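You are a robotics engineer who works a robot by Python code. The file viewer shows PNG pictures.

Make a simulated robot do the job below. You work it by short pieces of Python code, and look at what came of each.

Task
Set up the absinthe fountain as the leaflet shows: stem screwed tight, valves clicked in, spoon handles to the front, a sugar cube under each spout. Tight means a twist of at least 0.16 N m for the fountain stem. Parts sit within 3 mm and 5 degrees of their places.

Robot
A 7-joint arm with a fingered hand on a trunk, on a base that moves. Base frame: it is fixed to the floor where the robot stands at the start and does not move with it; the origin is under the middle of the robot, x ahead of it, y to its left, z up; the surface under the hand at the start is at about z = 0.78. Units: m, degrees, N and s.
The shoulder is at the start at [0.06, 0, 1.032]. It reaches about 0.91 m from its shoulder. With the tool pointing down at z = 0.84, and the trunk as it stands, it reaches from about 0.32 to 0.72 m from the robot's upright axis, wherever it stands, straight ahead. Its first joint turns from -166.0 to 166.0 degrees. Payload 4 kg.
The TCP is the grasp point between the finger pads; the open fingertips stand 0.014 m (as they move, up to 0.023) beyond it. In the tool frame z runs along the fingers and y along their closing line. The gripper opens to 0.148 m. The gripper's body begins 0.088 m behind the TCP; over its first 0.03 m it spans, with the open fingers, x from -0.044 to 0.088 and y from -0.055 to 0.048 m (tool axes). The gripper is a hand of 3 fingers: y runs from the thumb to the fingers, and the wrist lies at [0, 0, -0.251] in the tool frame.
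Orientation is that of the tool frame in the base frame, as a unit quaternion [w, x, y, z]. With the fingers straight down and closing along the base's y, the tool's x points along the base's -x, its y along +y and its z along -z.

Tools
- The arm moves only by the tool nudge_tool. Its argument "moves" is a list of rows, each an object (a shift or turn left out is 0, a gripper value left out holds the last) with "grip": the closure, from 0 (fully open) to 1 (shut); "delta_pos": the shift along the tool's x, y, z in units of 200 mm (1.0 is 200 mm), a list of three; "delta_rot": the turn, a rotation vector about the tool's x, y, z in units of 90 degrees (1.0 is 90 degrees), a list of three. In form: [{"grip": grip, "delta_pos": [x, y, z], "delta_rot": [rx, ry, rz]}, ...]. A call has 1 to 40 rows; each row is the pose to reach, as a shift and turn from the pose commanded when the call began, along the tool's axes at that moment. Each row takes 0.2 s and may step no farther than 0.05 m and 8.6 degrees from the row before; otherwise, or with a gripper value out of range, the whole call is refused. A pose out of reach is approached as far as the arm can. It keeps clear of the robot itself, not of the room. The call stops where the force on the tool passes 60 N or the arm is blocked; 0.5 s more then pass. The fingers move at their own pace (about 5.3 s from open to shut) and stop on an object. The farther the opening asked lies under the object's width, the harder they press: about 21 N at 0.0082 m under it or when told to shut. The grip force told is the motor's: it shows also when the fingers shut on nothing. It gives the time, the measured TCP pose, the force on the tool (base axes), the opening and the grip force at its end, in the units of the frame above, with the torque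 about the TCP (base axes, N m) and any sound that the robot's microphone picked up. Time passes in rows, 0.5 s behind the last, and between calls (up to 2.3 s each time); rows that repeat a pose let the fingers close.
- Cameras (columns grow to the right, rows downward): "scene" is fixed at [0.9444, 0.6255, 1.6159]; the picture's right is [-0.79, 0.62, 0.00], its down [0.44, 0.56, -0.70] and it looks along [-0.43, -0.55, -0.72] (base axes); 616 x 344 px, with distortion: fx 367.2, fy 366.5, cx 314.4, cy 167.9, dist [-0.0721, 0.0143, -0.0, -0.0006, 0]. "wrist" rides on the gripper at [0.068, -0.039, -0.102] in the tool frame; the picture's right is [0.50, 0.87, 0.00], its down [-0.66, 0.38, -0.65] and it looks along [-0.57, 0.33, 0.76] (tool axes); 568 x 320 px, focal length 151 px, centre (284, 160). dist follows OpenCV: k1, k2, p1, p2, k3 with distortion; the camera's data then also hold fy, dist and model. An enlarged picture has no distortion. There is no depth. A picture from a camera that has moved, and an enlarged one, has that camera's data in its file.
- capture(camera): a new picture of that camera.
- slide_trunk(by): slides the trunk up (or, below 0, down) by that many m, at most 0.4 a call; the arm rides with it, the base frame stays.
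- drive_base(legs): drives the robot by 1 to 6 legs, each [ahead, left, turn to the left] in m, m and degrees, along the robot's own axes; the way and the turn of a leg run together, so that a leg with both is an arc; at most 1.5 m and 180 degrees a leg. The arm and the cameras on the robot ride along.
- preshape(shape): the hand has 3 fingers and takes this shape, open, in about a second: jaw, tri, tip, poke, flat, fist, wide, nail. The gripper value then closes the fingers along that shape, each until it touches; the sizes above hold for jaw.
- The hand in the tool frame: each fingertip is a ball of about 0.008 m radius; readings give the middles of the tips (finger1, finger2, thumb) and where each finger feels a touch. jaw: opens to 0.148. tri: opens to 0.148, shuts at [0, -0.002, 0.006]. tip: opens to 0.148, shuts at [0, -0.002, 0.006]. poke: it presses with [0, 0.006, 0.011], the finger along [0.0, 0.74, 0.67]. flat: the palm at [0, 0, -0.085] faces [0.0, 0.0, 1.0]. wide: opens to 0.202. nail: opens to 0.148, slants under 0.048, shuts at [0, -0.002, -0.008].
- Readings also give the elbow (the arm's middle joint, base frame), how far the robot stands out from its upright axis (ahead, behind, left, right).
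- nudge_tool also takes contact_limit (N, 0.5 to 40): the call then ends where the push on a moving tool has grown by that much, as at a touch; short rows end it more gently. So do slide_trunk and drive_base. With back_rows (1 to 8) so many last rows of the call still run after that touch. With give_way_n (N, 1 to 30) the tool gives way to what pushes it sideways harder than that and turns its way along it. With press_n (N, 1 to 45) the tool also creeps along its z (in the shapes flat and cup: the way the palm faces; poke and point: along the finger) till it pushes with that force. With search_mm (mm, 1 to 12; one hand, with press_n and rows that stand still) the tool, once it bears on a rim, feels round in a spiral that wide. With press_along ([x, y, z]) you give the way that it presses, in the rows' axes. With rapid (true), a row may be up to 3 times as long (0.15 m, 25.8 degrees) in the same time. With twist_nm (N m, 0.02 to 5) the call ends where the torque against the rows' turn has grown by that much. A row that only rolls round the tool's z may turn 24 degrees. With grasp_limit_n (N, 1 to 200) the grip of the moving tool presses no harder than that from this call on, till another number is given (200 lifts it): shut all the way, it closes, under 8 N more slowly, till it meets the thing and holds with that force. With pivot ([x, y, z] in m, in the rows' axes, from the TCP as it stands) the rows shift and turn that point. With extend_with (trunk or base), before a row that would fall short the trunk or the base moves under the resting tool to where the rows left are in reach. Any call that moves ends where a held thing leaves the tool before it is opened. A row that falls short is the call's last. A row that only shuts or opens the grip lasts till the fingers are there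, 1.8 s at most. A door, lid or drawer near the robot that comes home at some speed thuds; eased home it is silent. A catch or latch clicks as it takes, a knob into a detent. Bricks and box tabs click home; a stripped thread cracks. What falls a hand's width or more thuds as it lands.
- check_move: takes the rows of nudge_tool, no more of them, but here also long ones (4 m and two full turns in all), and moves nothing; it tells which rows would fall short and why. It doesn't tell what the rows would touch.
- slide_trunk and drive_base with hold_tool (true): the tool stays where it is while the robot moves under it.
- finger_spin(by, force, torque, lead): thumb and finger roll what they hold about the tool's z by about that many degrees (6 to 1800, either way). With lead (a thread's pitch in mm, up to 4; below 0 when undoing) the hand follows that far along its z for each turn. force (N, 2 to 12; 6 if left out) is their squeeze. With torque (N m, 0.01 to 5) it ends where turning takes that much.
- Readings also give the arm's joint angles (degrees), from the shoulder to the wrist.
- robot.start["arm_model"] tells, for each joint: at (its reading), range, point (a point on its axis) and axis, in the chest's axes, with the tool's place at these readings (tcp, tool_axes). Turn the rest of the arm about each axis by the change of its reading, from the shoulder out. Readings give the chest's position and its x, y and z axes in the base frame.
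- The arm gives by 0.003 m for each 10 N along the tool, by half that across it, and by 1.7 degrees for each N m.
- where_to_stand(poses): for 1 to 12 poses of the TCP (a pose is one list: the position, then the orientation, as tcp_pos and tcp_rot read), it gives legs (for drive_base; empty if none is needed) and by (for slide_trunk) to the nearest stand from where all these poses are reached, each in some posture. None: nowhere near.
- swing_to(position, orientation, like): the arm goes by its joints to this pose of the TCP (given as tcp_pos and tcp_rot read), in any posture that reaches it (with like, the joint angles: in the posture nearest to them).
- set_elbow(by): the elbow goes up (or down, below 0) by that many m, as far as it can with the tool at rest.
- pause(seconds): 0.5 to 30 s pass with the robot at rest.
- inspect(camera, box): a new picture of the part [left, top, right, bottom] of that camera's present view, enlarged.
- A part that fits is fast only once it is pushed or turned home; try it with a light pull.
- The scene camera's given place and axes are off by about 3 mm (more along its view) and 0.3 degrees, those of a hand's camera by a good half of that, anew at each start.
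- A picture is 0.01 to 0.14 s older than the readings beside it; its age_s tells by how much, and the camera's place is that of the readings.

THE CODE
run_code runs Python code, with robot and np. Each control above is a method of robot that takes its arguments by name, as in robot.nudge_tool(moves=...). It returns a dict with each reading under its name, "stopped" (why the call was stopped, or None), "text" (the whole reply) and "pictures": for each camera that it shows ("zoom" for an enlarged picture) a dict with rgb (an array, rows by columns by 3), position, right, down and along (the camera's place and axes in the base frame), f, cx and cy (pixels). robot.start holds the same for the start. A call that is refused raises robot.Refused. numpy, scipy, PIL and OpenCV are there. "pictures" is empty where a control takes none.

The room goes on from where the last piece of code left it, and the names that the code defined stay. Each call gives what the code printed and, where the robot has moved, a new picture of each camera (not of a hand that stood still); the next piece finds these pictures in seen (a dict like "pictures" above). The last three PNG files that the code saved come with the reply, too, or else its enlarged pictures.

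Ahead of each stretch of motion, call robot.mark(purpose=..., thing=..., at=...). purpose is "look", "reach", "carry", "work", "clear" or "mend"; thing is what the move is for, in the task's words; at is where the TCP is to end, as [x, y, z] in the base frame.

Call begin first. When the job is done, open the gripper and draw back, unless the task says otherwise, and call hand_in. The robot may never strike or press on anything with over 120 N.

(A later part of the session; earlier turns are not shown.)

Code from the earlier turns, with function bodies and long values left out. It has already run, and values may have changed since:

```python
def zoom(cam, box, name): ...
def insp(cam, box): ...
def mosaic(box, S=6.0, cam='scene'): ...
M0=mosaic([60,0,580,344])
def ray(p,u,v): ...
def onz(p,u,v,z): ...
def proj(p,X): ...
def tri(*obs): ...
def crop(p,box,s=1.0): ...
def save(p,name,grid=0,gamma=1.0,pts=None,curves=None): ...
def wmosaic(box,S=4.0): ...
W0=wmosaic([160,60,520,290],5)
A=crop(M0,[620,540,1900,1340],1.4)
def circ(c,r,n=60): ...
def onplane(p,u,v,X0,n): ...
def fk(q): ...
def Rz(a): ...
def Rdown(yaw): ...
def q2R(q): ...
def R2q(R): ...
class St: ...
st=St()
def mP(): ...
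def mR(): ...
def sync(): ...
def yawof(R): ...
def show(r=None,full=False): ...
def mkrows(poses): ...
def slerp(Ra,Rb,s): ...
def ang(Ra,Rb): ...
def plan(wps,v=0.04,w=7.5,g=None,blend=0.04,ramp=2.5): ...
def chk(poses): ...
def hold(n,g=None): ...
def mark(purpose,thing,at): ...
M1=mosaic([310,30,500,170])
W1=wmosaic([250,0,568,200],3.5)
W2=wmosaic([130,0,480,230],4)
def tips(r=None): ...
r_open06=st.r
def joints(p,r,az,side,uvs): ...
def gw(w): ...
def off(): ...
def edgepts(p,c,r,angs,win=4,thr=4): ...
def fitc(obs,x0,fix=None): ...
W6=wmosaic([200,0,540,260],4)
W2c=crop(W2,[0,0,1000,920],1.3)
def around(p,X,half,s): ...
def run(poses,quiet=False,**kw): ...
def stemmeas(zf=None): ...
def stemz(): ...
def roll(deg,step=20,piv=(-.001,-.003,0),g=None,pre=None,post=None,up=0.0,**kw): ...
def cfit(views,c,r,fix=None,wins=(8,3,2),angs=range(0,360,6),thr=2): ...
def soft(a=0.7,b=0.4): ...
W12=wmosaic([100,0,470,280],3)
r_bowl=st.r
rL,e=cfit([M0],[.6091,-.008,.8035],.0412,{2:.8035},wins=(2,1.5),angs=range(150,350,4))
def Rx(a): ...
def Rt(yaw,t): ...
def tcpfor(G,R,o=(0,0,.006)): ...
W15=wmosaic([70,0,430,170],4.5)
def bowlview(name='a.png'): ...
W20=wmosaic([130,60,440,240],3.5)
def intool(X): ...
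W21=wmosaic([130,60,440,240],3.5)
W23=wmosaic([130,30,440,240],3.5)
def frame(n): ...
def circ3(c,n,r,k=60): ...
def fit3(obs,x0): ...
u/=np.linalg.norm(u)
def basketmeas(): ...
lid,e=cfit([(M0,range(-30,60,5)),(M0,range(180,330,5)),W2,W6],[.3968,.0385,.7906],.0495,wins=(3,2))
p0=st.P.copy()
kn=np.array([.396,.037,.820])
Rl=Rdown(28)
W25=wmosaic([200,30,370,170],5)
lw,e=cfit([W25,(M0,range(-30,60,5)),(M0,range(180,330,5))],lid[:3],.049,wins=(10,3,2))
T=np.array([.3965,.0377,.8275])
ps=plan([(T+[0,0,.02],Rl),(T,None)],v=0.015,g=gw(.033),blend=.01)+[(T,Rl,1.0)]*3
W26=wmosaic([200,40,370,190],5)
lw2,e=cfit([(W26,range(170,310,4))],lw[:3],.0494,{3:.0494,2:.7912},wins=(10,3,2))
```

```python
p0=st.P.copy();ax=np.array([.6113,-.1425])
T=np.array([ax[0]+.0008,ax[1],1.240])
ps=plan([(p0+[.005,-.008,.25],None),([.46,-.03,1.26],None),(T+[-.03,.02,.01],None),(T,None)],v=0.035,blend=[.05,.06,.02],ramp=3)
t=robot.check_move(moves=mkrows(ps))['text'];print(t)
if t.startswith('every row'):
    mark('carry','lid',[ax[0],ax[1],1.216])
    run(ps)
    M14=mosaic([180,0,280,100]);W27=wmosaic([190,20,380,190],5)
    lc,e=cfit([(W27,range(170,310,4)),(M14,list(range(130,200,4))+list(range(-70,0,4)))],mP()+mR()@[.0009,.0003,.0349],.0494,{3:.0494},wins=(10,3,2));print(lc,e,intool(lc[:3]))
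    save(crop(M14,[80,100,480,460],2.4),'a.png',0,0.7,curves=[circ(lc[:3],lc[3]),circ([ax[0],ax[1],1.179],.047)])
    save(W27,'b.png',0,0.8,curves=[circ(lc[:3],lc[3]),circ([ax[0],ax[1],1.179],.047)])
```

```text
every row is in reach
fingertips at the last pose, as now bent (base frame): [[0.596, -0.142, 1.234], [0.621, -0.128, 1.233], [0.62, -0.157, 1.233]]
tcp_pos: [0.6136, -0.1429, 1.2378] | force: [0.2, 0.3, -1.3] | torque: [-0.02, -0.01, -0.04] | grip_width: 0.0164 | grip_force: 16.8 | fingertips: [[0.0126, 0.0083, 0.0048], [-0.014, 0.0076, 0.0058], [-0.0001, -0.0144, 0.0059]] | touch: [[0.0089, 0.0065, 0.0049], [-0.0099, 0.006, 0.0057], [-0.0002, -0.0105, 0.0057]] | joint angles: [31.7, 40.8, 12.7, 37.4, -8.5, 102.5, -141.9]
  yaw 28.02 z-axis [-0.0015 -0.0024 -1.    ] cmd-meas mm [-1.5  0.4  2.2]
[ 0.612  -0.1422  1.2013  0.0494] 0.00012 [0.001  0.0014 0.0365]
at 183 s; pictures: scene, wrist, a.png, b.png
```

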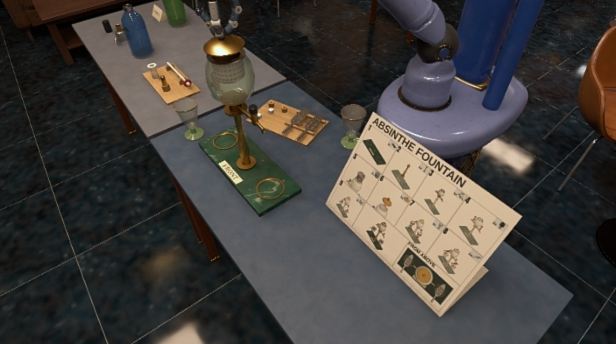

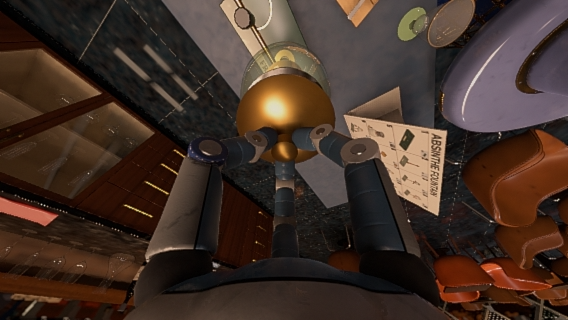

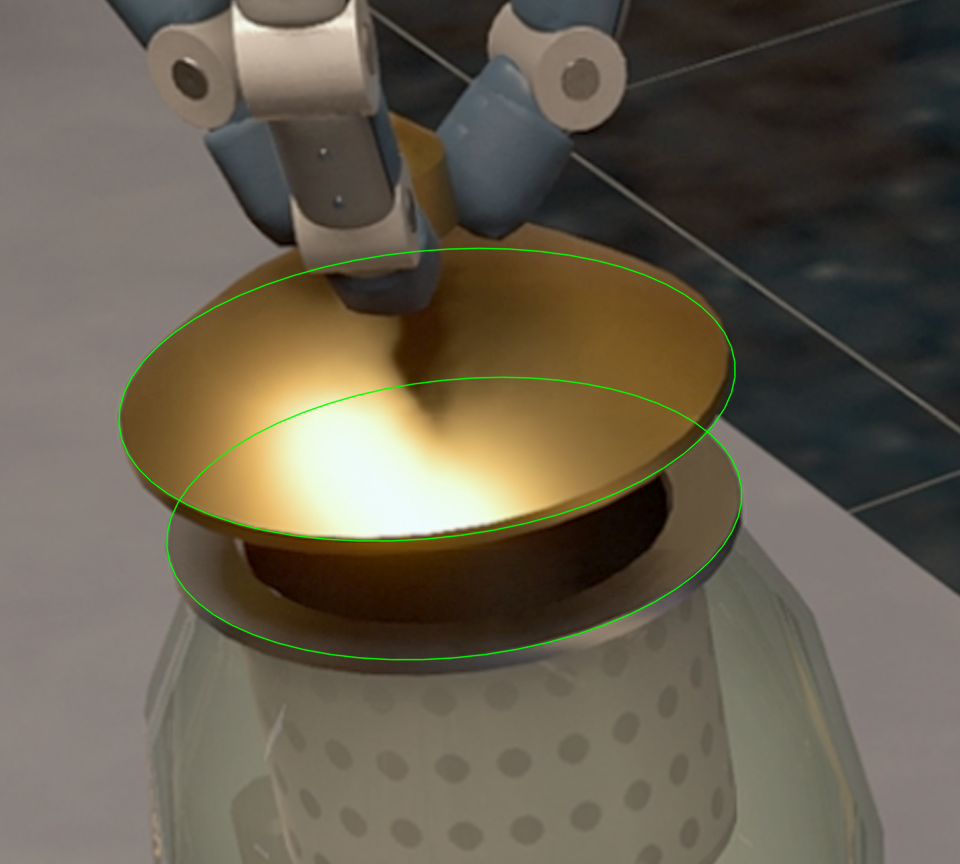

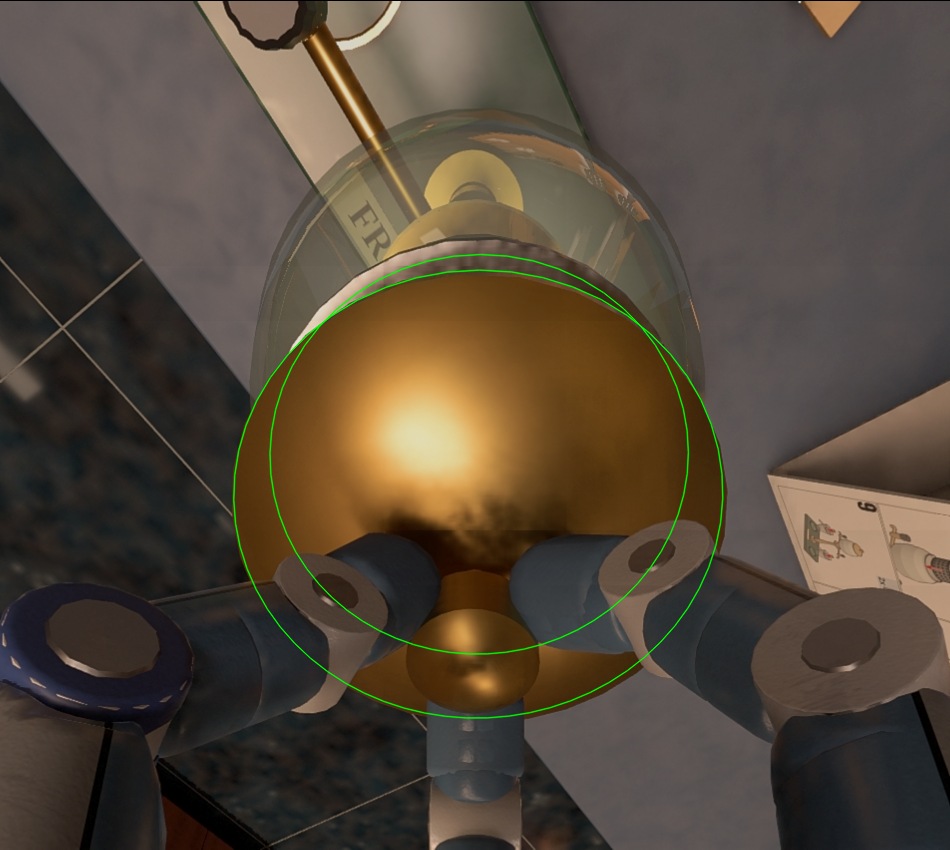

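```python
fc,e=fitc([(W27,[(470,241),(385,268),(330,308),(292,350),(560,256),(620,293)]),(M14,edgepts(M14,[ax[0],ax[1],1.179],.047,range(-20,170,5),win=1.5))],[ax[0],ax[1],1.179,.047],{3:.047});print(fc,e)
lc2,e=cfit([(W27,list(range(150,330,4))),(M14,list(range(150,190,4))+list(range(-60,-10,4))+list(range(50,90,4)))],lc[:3],.0494,{3:.0494},wins=(3,2,1.5));print(lc2,e)
print((fc-lc2)*1000)
```

```text
[ 0.6106 -0.1444  1.1781  0.047 ] 0.00015
[ 0.612  -0.1423  1.202   0.0494] 8e-05
[ -1.4028  -2.0927 -23.9692  -2.4   ]
at 183 s; pictures: none, as the robot has not moved
```

```python
p0=st.P.copy();dv=np.array([-.0012,-.0016,0])
mark('carry','lid',p0+dv+[0,0,-.022])
ps=plan([(p0+dv+[0,0,-.005],None),(p0+dv+[0,0,-.027],None)],v=0.0035,ramp=1,blend=.001)
run(ps,contact_limit=3)
M14=mosaic([180,0,280,100]);W27=wmosaic([190,20,380,190],5)
lc,e=cfit([(W27,list(range(150,330,4))),(M14,list(range(150,190,4))+list(range(-60,-10,4))+list(range(50,90,4)))],mP()+mR()@[.001,.0014,.036],.0494,{3:.0494},wins=(5,2,1.5));print(lc,e)
save(crop(M14,[80,100,480,460],2.4),'a.png',0,0.7,curves=[circ(lc[:3],lc[3]),circ(fc[:3]-[0,0,.003],.047)])
```

```text
tcp_pos: [0.612, -0.1433, 1.2153] | force: [-0.6, 0.8, 0.0] | torque: [0.02, -0.04, 0.01] | grip_width: 0.0164 | grip_force: 16.5 | fingertips: [[0.0142, 0.0081, 0.0051], [-0.013, 0.0081, 0.006], [-0.0001, -0.0144, 0.0059]] | touch: [[0.0084, 0.0048, 0.0046], [-0.0092, 0.0062, 0.0058], [0.0002, -0.0112, 0.0057]] | joint angles: [32.9, 38.5, 12.8, 45.4, -8.1, 96.7, -141.7] | stopped in row 9: the force on the tool changed by as much as was asked; the commanded pose now lies on the row's line, as far along as the tool got
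  yaw 27.88 z-axis [ 0.0024 -0.0015 -1.    ] cmd-meas mm [-1.1    -0.8    -0.0256]
[ 0.6112 -0.1432  1.179   0.0494] 0.00011
at 186 s; pictures: scene, wrist, a.png
```

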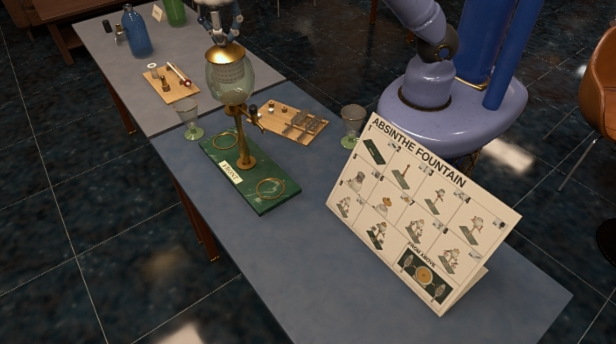

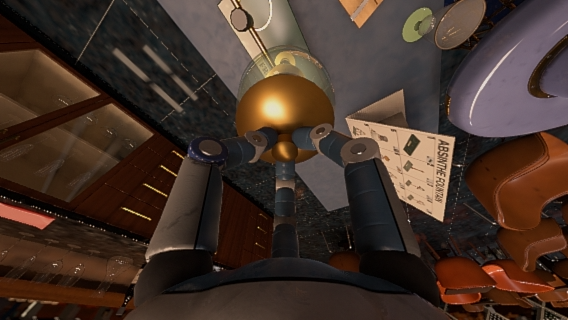

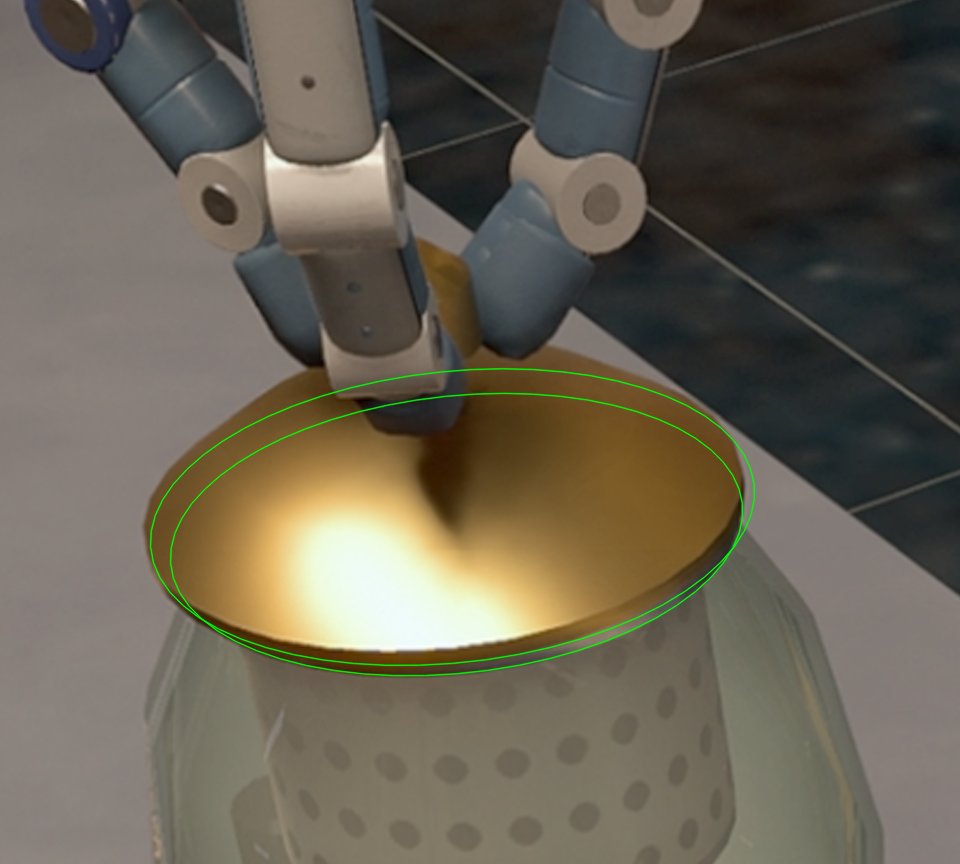

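```python
p0=st.P.copy();dv=np.array([-.0016,-.0007,0.0003])
mark('carry','lid',p0+dv)
run([(p0+dv*.5,st.R,None),(p0+dv,st.R,None)])
M14=mosaic([180,0,280,100])
save(crop(M14,[80,200,480,460],2.4),'a.png',0,0.7,curves=[circ([.6113,-.1425,1.182],.0492)])
# glass profile for the next step
gL,e=cfit([M1,W1,W2,W6],[.2712,-.028,.9105],.0407,wins=(3,2));print(gL,e)
gp=[(.034,.003),(.009,.014),(.011,.026),(.018,.033),(.021,.05),(.027,.065),(.033,.09),(.0405,.13)]
a=crop(M1,[150,420,400,730],3);b=crop(W6,[880,160,1360,470],2)
save(a,'b.png',0,0.6,curves=[circ([gL[0],gL[1],.78+h],r) for r,h in gp]);save(b,'c.png',0,0.6,curves=[circ([gL[0],gL[1],.78+h],r) for r,h in gp])
```

```text
tcp_pos: [0.6105, -0.1449, 1.2167] | force: [0.2, -1.1, -0.6] | torque: [-0.01, -0.03, -0.01] | grip_width: 0.0164 | grip_force: 15.9 | fingertips: [[0.0142, 0.0081, 0.0051], [-0.013, 0.0081, 0.006], [-0.0001, -0.0144, 0.0059]] | touch: [[0.0093, 0.0045, 0.0046], [-0.0095, 0.0062, 0.0064], [0.0, -0.0108, 0.0055]] | joint angles: [33.1, 38.1, 12.8, 46.1, -8.0, 96.4, -141.8]
  yaw 28.02 z-axis [ 0.  0. -1.] cmd-meas mm [-1.2     0.1    -1.1256]
[ 0.2708 -0.0284  0.9111  0.0408] 0.00015
at 186 s; pictures: scene, wrist, a.png, b.png, c.png
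```

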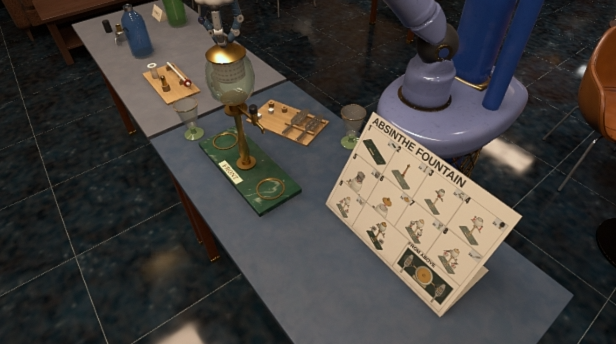

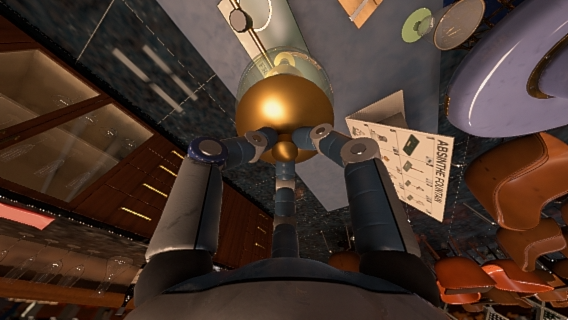

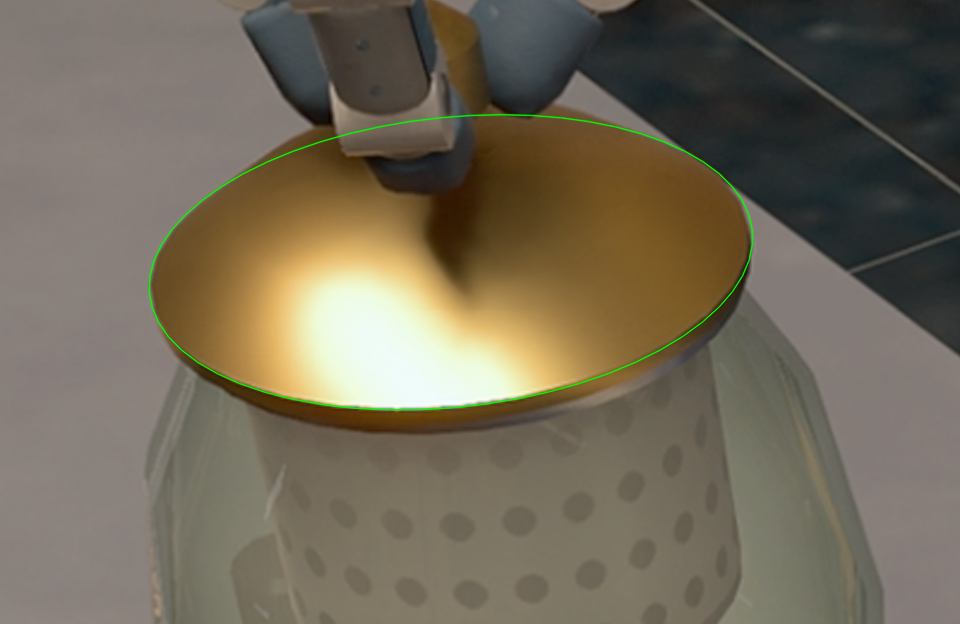

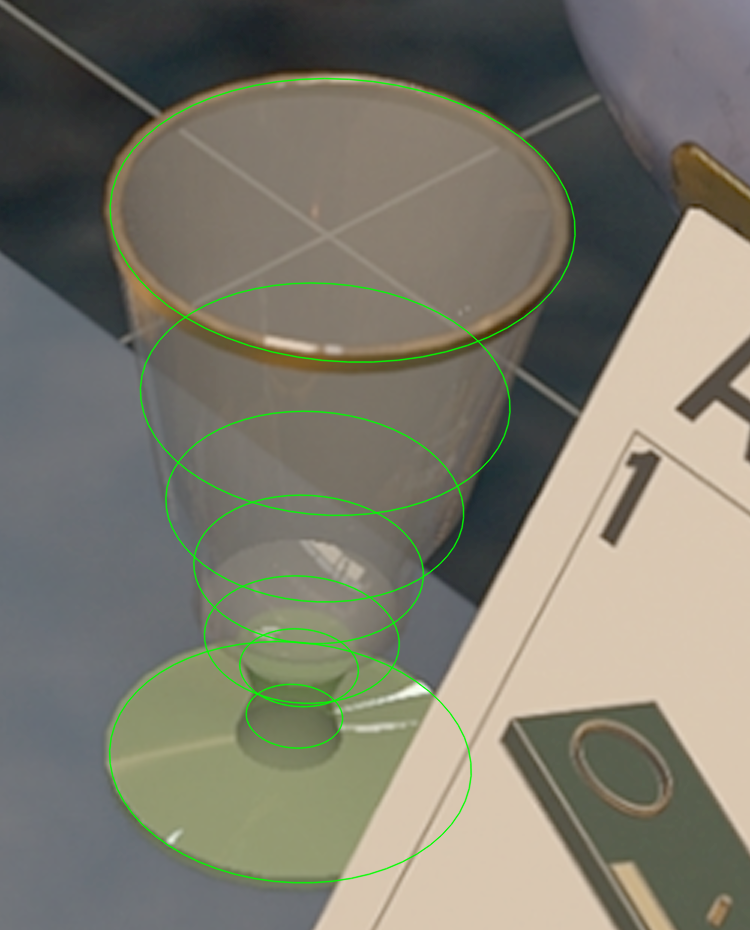

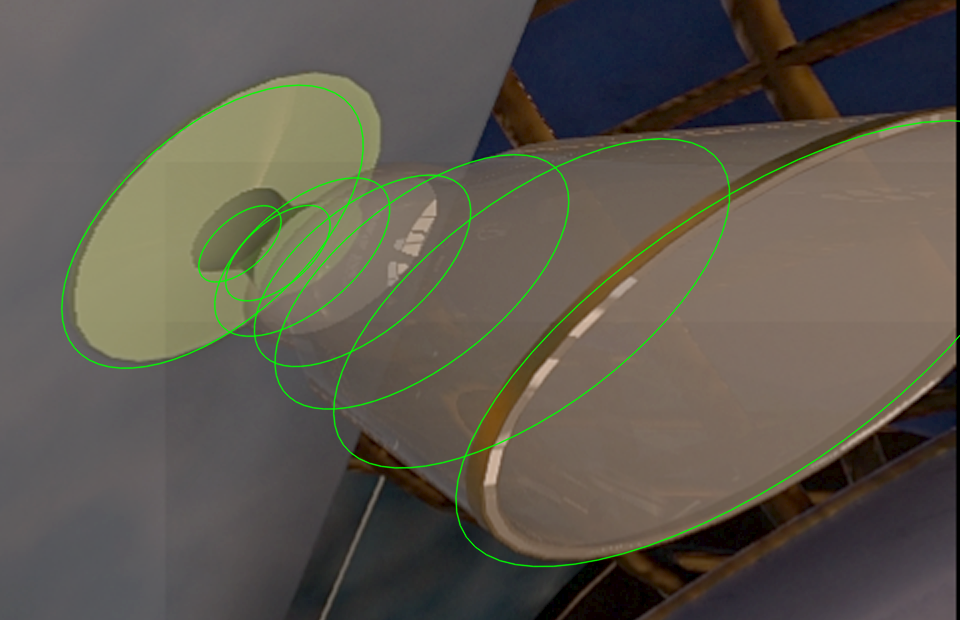

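```python
for r in (robot.start,r_open06,r_bowl,st.r):
    w=r['pictures'].get('wrist')
    if w:
        R=q2R(r['tcp_rot']);print(R.T@(w['position']-np.array(r['tcp_pos'])),R.T@w['right'],R.T@w['along'])
w=robot.start['pictures']['wrist'];R=q2R(robot.start['tcp_rot'])
CT=dict(position=R.T@(w['position']-np.array(robot.start['tcp_pos'])),right=R.T@w['right'],down=R.T@w['down'],along=R.T@w['along'])
def toolcam(p): q=dict(p);q.update(CT);return q
I_=dict(tcp_pos=[0,0,0],tcp_rot=[1,0,0,0])
for nm,p,a,b in [('.082',W0,(1272,408),(1202,206)),('.069',W12,(959,425),(855,322)),('.059',W20,(1004,285),(873,171)),('.054',W21,(972,287),(832,186)),('.0263',W15,(1375,651),(1191,559)),('.008',W23,(763,426),(638,364))]:
    print(nm);joints(toolcam(p),I_,30,1,[(a,.0105),(b,.0095)])
```

```text
[ 0.0668 -0.0401 -0.1043] [ 0.5002  0.8659 -0.0026] [-0.5654  0.3289  0.7563]
.082
0.0672 -0.0521
0.079 -0.0196
.069
0.0685 -0.0531
0.0714 -0.0188
.059
0.0679 -0.0524
0.0689 -0.0178
.054
0.0653 -0.051
0.0627 -0.0168
.0263
0.0549 -0.0455
0.0434 -0.0123
.008
0.0427 -0.043
0.0274 -0.0115
at 186 s; pictures: none, as the robot has not moved
```

```python
FT=np.array([[.008,.0427,-.043,.0274,-.0115],[.0263,.055,-.0462,.0438,-.0135],[.038,.0613,-.049,.054,-.016],[.059,.0679,-.0524,.0689,-.0178],[.082,.0672,-.052,.079,-.0196]])
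def finger(r,az):
    j=[np.interp(r,FT[:,0],FT[:,i]) for i in range(1,5)]
    K=np.array([[.035,-.092,.0115],[j[0],j[1],.0115],[j[2],j[3],.0095],[r,.006,.008]])
    S=np.vstack([np.linspace(K[i],K[i+1],10) for i in range(3)])
    a=np.radians(az);return np.c_[S[:,0]*np.cos(a),S[:,0]*np.sin(a),S[:,1]],S[:,2]
GP=np.array([(.018,.033),(.0215,.05),(.028,.065),(.04,.127),(.0407,.1275),(.0407,.1305),(0.037,.1305)])
def dprof(P,prof):
    q=np.c_[np.hypot(P[:,0],P[:,1]),P[:,2]];D=[]
    for a,b in zip(prof[:-1],prof[1:]):
        s=np.clip((q-a)@(b-a)/((b-a)@(b-a)),0,1);D.append(np.linalg.norm(q-a-s[:,None]*(b-a),axis=1))
    return np.min(D,0)
def dbox(P): # tool frame points to palm box + wrist cylinder + camera
    d1=np.linalg.norm(np.maximum(np.abs(P-[0,0,-.1105])-[.044,.048,.0255],0),axis=1)
    d2=np.hypot(np.maximum(np.hypot(P[:,0],P[:,1])-.05,0),np.maximum(np.abs(P[:,2]+.22)-.085,0))
    d3=np.linalg.norm(P-[.070,-.040,-.108],axis=1)-.022
    return np.minimum(np.minimum(d1,d2),d3)
FA=np.array([.611,-.143,0]);FD=np.array([np.cos(np.radians(90.6)),np.sin(np.radians(90.6)),0])
def fountain():
    P=[];Rr=[]
    for s in (1,-1):
        for l in np.arange(.02,.128,.003): P.append(FA+s*l*FD+[0,0,1.0315]);Rr.append(.0042)
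        for a in np.linspace(0,np.pi/2,6): P.append(FA+s*(.127+.008*np.sin(a))*FD+[0,0,1.0235+.008*np.cos(a)]);Rr.append(.0042)
        P.append(FA+s*.135*FD+[0,0,1.019]);Rr.append(.0045)
        for z in np.arange(1.03,1.056,.004): P.append(FA+s*.1*FD+[0,0,z]);Rr.append(.0095)
        for z in (1.063,1.068,1.073): P.append(FA+s*.1*FD+[0,0,z]);Rr.append(.012)
    for z in np.arange(.81,1.0,.006): P.append(FA+[0,0,z]);Rr.append(.017 if z<.9 else .012)
    for h in np.arange(0,.175,.006):
        r=np.interp(h,[0,.042,.07,.105,.14,.168],[.032,.037,.056,.062,.057,.049])
        for a in np.linspace(0,2*np.pi,60): P.append(FA+[r*np.cos(a),r*np.sin(a),1.01+h]);Rr.append(0.001)
    return np.array(P),np.array(Rr)
FP,FR=fountain()
def clearance(T,R,rs):
    Q=(FP-T)@R;out=[(dbox(Q)-FR).min()]
    for r,az in zip(rs,(30,150,270)):
        S,rad=finger(r,az);out.append((np.linalg.norm(Q[:,None]-S[None],axis=2)-FR[:,None]-rad[None]).min())
    return np.round(np.array(out)*1000,1)
def glassgrasp(t,h,e):
    R=Rt(0,t);T=tcpfor([0,0,h],R,(0,e,.006));res=[]
    for az in (30,270):
        for r in np.arange(.08,.01,-.0005):
            S,rad=finger(r,az);d=dprof(T+S@R.T,GP)-rad
            if d[-1]<=0: break
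        res.append((round(r,4),round((T+R@S[-1])[2],4),round(d[:22].min()*1000,1)))
    return res
ringL=np.array([.609,-.0088,.80]);ringR=np.array([.6111,-.279,.80])
for t in (20,25,30,35):
  for h in (.095,.10,.105):
    for e in (0.002,):
        g=glassgrasp(t,h,e);rs=[g[0][0]+.008]*2+[g[1][0]+.008]
        print(t,h,e,g,[clearance(tcpfor(ringL+[0,0,h+.007],Rt(y,t),(0,e,.006)),Rt(y,t),rs).min() for y in (-90,-120,-150,-180)])
```

```text
20 0.095 0.002 [(np.float64(0.0445), np.float64(0.1019), np.float64(3.4)), (np.float64(0.0395), np.float64(0.0808), np.float64(15.2))] [np.float64(-9.5), np.float64(-4.5), np.float64(-4.5), np.float64(-4.5)]
20 0.1 0.002 [(np.float64(0.0455), np.float64(0.1071), np.float64(3.3)), (np.float64(0.0405), np.float64(0.0855), np.float64(15.0))] [np.float64(-9.5), np.float64(-4.5), np.float64(-4.5), np.float64(-4.5)]
20 0.105 0.002 [(np.float64(0.0465), np.float64(0.1123), np.float64(4.3)), (np.float64(0.0415), np.float64(0.0901), np.float64(14.8))] [np.float64(-9.5), np.float64(-4.5), np.float64(-4.5), np.float64(-4.5)]
25 0.095 0.002 [(np.float64(0.045), np.float64(0.1037), np.float64(2.5)), (np.float64(0.04), np.float64(0.0773), np.float64(16.3))] [np.float64(-0.5), np.float64(-1.0), np.float64(-1.4), np.float64(-1.8)]
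25 0.1 0.002 [(np.float64(0.0465), np.float64(0.109), np.float64(3.2)), (np.float64(0.041), np.float64(0.0818), np.float64(16.1))] [np.float64(-2.7), np.float64(-3.1), np.float64(-3.5), np.float64(-3.9)]
25 0.105 0.002 [(np.float64(0.0475), np.float64(0.1142), np.float64(4.6)), (np.float64(0.042), np.float64(0.0864), np.float64(15.9))] [np.float64(-4.8), np.float64(-4.5), np.float64(-4.5), np.float64(-4.5)]
30 0.095 0.002 [(np.float64(0.046), np.float64(0.1055), np.float64(2.2)), (np.float64(0.0415), np.float64(0.0733), np.float64(17.7))] [np.float64(8.5), np.float64(8.1), np.float64(7.7), np.float64(7.3)]
30 0.1 0.002 [(np.float64(0.047), np.float64(0.1107), np.float64(2.8)), (np.float64(0.0425), np.float64(0.0778), np.float64(17.4))] [np.float64(6.0), np.float64(5.6), np.float64(5.2), np.float64(4.8)]
30 0.105 0.002 [(np.float64(0.048), np.float64(0.116), np.float64(4.8)), (np.float64(0.0435), np.float64(0.0823), np.float64(17.2))] [np.float64(3.5), np.float64(3.1), np.float64(2.7), np.float64(2.3)]
35 0.095 0.002 [(np.float64(0.0465), np.float64(0.1072), np.float64(1.8)), (np.float64(0.043), np.float64(0.0692), np.float64(18.5))] [np.float64(17.1), np.float64(16.7), np.float64(16.3), np.float64(16.0)]
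35 0.1 0.002 [(np.float64(0.048), np.float64(0.1126), np.float64(3.0)), (np.float64(0.044), np.float64(0.0736), np.float64(18.3))] [np.float64(14.2), np.float64(13.8), np.float64(13.4), np.float64(13.1)]
35 0.105 0.002 [(np.float64(0.049), np.float64(0.1179), np.float64(5.5)), (np.float64(0.045), np.float64(0.078), np.float64(18.0))] [np.float64(11.8), np.float64(11.3), np.float64(10.9), np.float64(10.5)]
at 186 s; pictures: none, as the robot has not moved
```

```python
p0=st.P.copy()
Rg=Rt(30,33);G=np.array([gL[0],gL[1],.88]);Tg=tcpfor(G,Rg)
back=-(Rg[:,2]+[0,0,-1]);back/=np.linalg.norm(back)
ps=plan([(p0+[0,0,.03],None),([.50,-.14,1.24],None),(Tg+back*.16,Rg),(Tg+back*.07,None)],v=0.035,blend=[.008,.06,.05],ramp=3)
ps=hold(1,gw(.036))+[(P,R,gw(.112)) for P,R,g in ps]
t=robot.check_move(moves=mkrows(ps+[(Tg,Rg,None)]))['text'];print(len(ps),t)
if t.startswith('every row'):
    mark('reach','glass',Tg)
    run(ps)
    W28=wmosaic([130,0,440,220],3.5);M15=mosaic([300,70,400,170])
    g1,e=cfit([W28],gL[:3],.0407,{3:.0407},wins=(8,3,2));print(g1,e)
    g2,e=cfit([W28,M15],gL[:3],.0407,wins=(5,2));print(g2,e)
    save(W28,'a.png',0,0.7,curves=[circ(gL[:3],gL[3])]);save(M15,'b.png',0,0.7,curves=[circ(gL[:3],gL[3])],pts=tips())
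    M14=mosaic([180,0,280,150]);save(M14,'c.png',0,0.7,curves=[circ([.6113,-.1425,1.182],.0492)])
```

```text
19 every row is in reach
fingertips at the last pose, as now bent (base frame): [[0.256, -0.031, 0.887], [0.279, -0.017, 0.886], [0.277, -0.04, 0.874]]
tcp_pos: [0.282, -0.0485, 0.9535] | force: [0.0, 0.4, -0.6] | torque: [-0.01, -0.01, 0.0] | grip_width: 0.1104 | grip_force: 0.1 | fingertips: [[0.0545, 0.0319, 0.0057], [-0.055, 0.0319, 0.0061], [0.0001, -0.0643, 0.0063]] | joint angles: [61.3, 27.6, 12.7, 126.5, 0.6, 59.1, -168.7]
  yaw 29.87 z-axis [-0.273   0.4729 -0.8377] cmd-meas mm [ 0.3642  0.0715 -1.3506]
[ 0.2707 -0.0297  0.9094  0.0407] 7e-05
[ 0.2713 -0.0291  0.911   0.0402] 0.0001
at 191 s; pictures: scene, wrist, a.png, b.png, c.png
```

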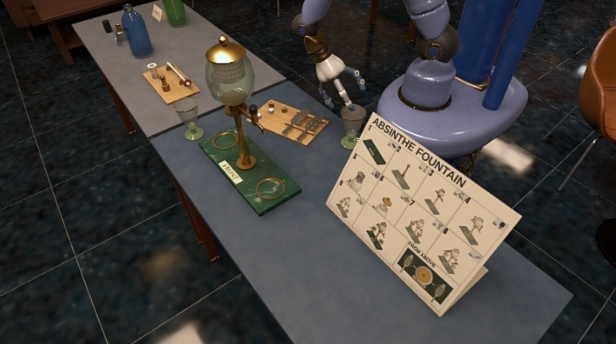

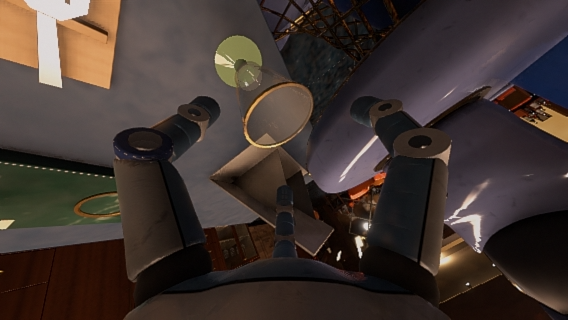

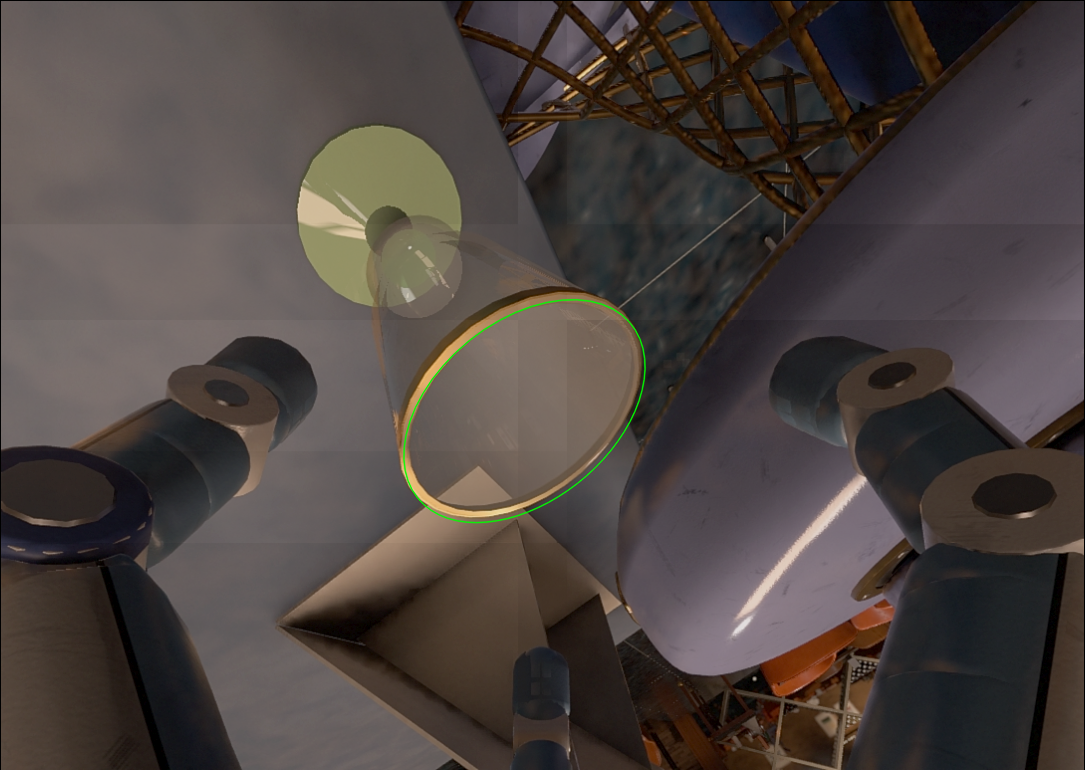

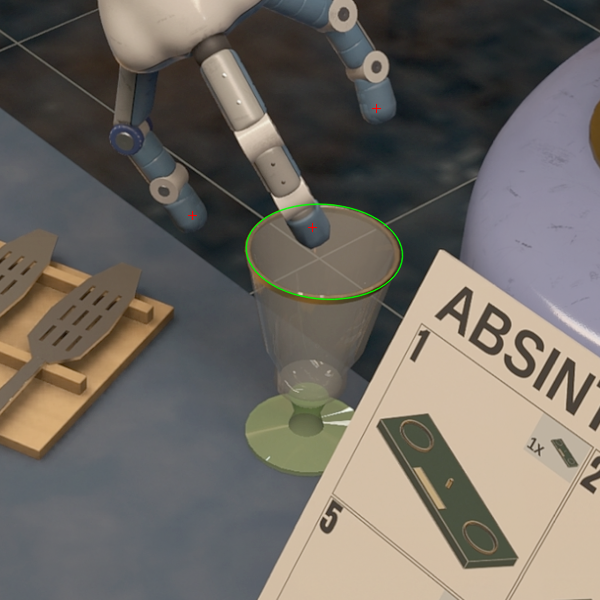

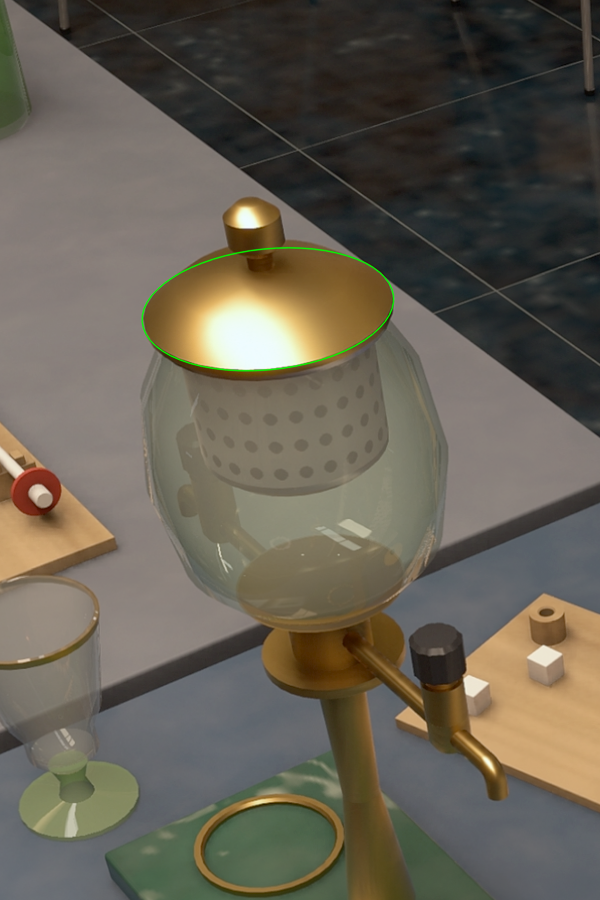

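```python
soft(.6,.3)
G=np.array([.2709,-.0293,.8795]);Tg=tcpfor(G,Rg)
mark('reach','glass',Tg)
ps=plan([(Tg,Rg)],v=0.018)
ps=[(P,R,gw(.112) if i<len(ps)-2 else gw(.09)) for i,(P,R,g) in enumerate(ps)]+[(Tg,Rg,1.0)]*4
run(ps,grasp_limit_n=8)
def glassmeas(c,name=True):
    W=wmosaic([130,0,440,260],3.5);u,v=proj(M0,np.array(c)+[0,0,.065]);u=u/6+60;v=v/6;M=mosaic([int(u-40),int(v-45),int(u+40),int(v+45)])
    g1,e1=cfit([W,M],np.array(c)+[0,0,.130],.0407,{3:.0407},wins=(8,4,2))
    g2,e2=cfit([W,M],np.array(c)+[0,0,.003],.034,{3:.0339},wins=(8,4,2))
    print('rim',g1,e1,'foot',g2,e2,'rim-foot',(g1-g2)[:3]*1000)
    return W,M,g1,g2
W,M,g1,g2=glassmeas([G[0],G[1],.78])
cv=[circ(g1[:3],g1[3]),circ(g2[:3],g2[3])]
save(W,'a.png',0,0.7,curves=cv);save(M,'b.png',0,0.7,curves=cv)
```

```text
tcp_pos: [0.2727, -0.0325, 0.885] | force: [0.3, -1.2, 0.9] | mean force: [0.49, 0.3, 0.13] | torque: [0.0, -0.04, 0.01] | grip_width: 0.069 | grip_force: 8.1 | fingertips: [[0.0371, 0.0211, 0.0063], [-0.0378, 0.0213, 0.0063], [-0.0005, -0.0408, 0.006]] | touch: [[0.0319, 0.02, 0.004], [-0.0338, 0.0202, 0.0029], [0.0009, -0.0359, 0.0086]] | joint angles: [70.0, 39.2, 22.6, 129.5, -10.3, 47.0, -158.6]
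  yaw 30.10 z-axis [-0.2717  0.4711 -0.8392] cmd-meas mm [-0.1661  0.37   -0.468 ]
rim [ 0.271  -0.0309  0.9113  0.0407] 0.00024 foot [ 0.27   -0.0297  0.783   0.0339] 0.00016 rim-foot [  0.921   -1.2187 128.3157]
at 195 s; pictures: scene, wrist, a.png, b.png
```

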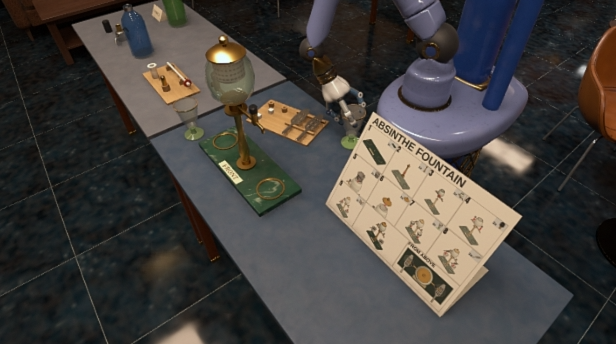

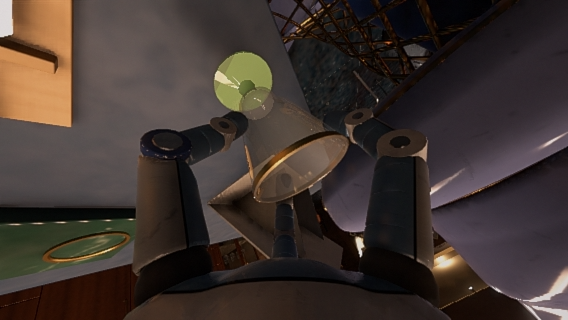

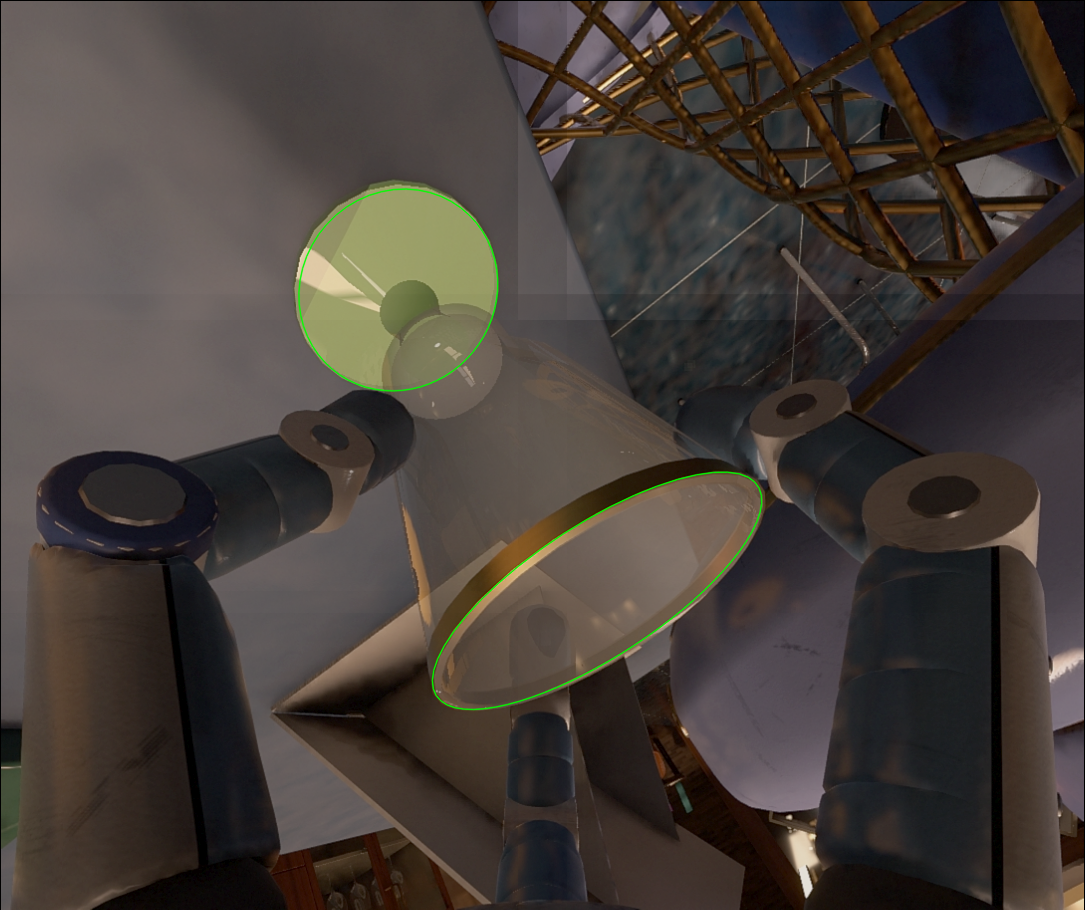

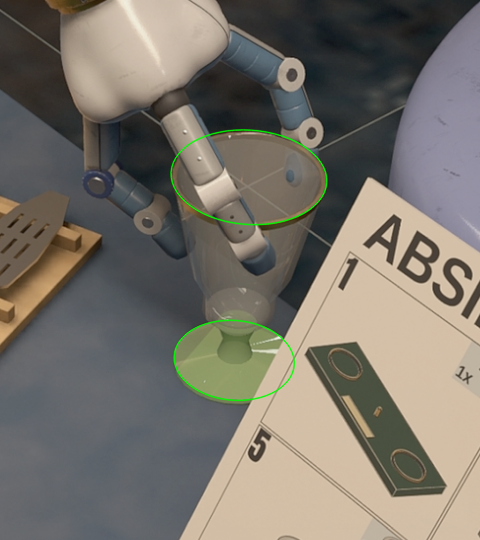

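```python
def inhand():
    W=wmosaic([130,0,440,260],3.5)
    f,e=cfit([W],mP()+mR()@of,.0339,{3:.0339},wins=(10,4,2));r_,e2=cfit([W],mP()+mR()@orim,.0407,{3:.0407},wins=(5,2))
    print('foot',f,intool(f[:3]),e,'rim',r_,intool(r_[:3]),e2);return W,f,r_
of=intool(g2[:3]);orim=intool(g1[:3])
Wa,f,r_=inhand();of=intool(f[:3]);orim=intool(r_[:3]);ob=intool([f[0],f[1],.78])
p0=st.P.copy()
mark('carry','glass',tcpfor(ringL,Rt(-90,33),ob))
run(plan([(p0+[0.003,-.002,.02],None),(p0+[.03,-.01,.035],None)],v=0.02,blend=.01),grasp_limit_n=9)
Wb,f,r_=inhand()
save(crop(Wb,[250,150,850,750]),'a.png',0,0.7,curves=[circ(f[:3],f[3]),circ(r_[:3],r_[3])])
```

```text
foot [ 0.27   -0.032   0.7854  0.0339] [ 0.0022 -0.0527  0.0845] 0.00011 rim [ 0.2705 -0.0322  0.9125  0.0407] [ 0.0017  0.0161 -0.0224] 0.00033
tcp_pos: [0.3022, -0.0423, 0.9201] | force: [-0.5, -0.8, -2.0] | torque: [0.0, -0.01, 0.0] | grip_width: 0.0682 | grip_force: 9.0 | fingertips: [[0.0371, 0.0211, 0.0063], [-0.0388, 0.0202, 0.0065], [-0.0005, -0.0408, 0.006]] | touch: [[0.0324, 0.0199, 0.0041], [-0.0328, 0.019, 0.0025], [0.0007, -0.0361, 0.0078]] | joint angles: [69.2, 35.7, 25.6, 124.8, -7.1, 55.0, -157.9]
  yaw 29.99 z-axis [-0.2738  0.4741 -0.8368] cmd-meas mm [ 0.3339  0.17   -0.568 ]
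foot [ 0.2986 -0.0385  0.8207  0.0339] [ 0.0012 -0.0501  0.086 ] 0.00023 rim [ 0.3002 -0.042   0.9474  0.0407] [ 0.0016  0.016  -0.0222] 0.00023
at 197 s; pictures: scene, wrist, a.png
```

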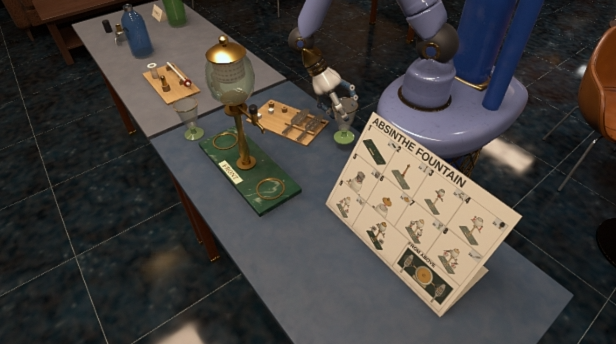

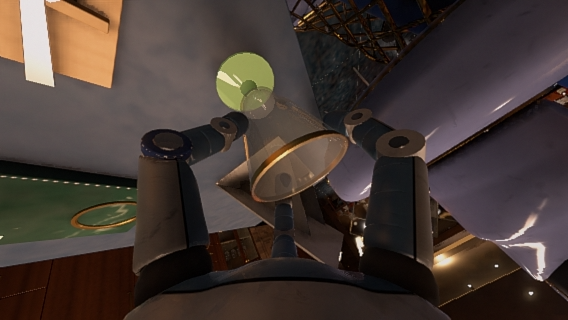

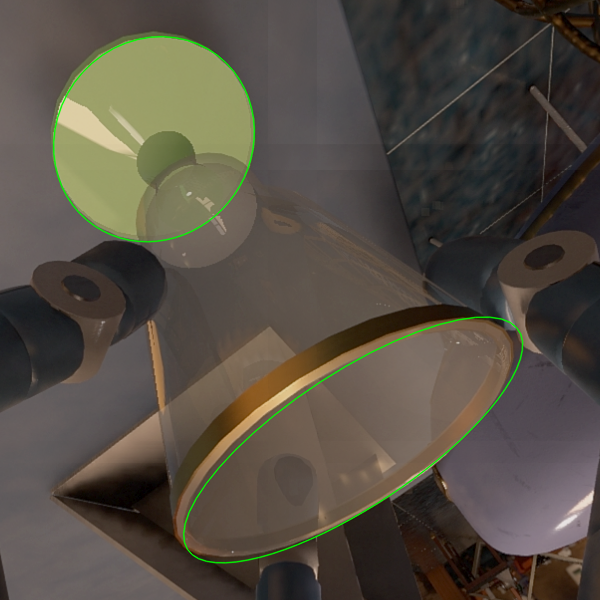

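```python
of=intool(f[:3]);orim=intool(r_[:3]);ob=intool(f[:3]-[0,0,.0054])
Rp=Rt(-90,32)
ps=plan([(tcpfor([.42,-.05,.822],Rt(-25,32.5),ob),Rt(-25,32.5)),(tcpfor([.52,-.015,.82],Rp,ob),Rp),(tcpfor([.595,-.009,.813],Rp,ob),None)],v=0.03,blend=[.04,.03],ramp=3)
t=robot.check_move(moves=mkrows(ps))['text'];print(len(ps),t)
print(clearance(tcpfor(ringL+[0,0,.008],Rp,ob),Rp,[.046]*3))
if t.startswith('every row'):
    run(ps)
    Wb,f,r_=inhand()
    W,M,g1,g2=glassmeas(f[:3]-[0,0,.005])
    cv=[circ(g1[:3],g1[3]),circ(g2[:3],g2[3]),circ(rL[:3],.041)]
    save(crop(W,[200,100,850,750]),'a.png',0,0.7,curves=cv);save(crop(M,[0,0,480,540],1.5),'b.png',0,0.7,curves=cv)
```

```text
22 every row is in reach
fingertips at the last pose, as now bent (base frame): [[0.613, 0.027, 0.925], [0.612, -0.048, 0.924], [0.561, -0.01, 0.892]]
[ 6.7 34.5 26.  78.3]
tcp_pos: [0.5916, -0.0101, 0.9189] | force: [0.1, 0.4, -2.1] | torque: [0.03, -0.02, 0.01] | grip_width: 0.0679 | grip_force: 9.3 | fingertips: [[0.0371, 0.0211, 0.0063], [-0.0372, 0.0204, 0.0059], [-0.0005, -0.0408, 0.006]] | touch: [[0.0327, 0.0208, 0.0046], [-0.033, 0.0194, 0.0027], [0.001, -0.0352, 0.0081]] | joint angles: [71.0, 55.4, 62.9, 126.7, 66.6, -31.7, -107.6]
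  yaw -89.83 z-axis [ 0.5253 -0.0019 -0.8509] cmd-meas mm [ 0.4675 -0.1322 -1.0024]
foot [ 0.5963 -0.0072  0.8186  0.0339] [ 0.0032 -0.0487  0.0878] 0.00012 rim [ 0.5934 -0.0078  0.9461  0.0407] [ 0.0022  0.0158 -0.0222] 0.00021
rim [ 0.5962 -0.0068  0.9452  0.0407] 0.00021 foot [ 0.5979 -0.0084  0.8169  0.0339] 0.00022 rim-foot [ -1.7184   1.6267 128.348 ]
at 202 s; pictures: scene, wrist, a.png, b.png
```

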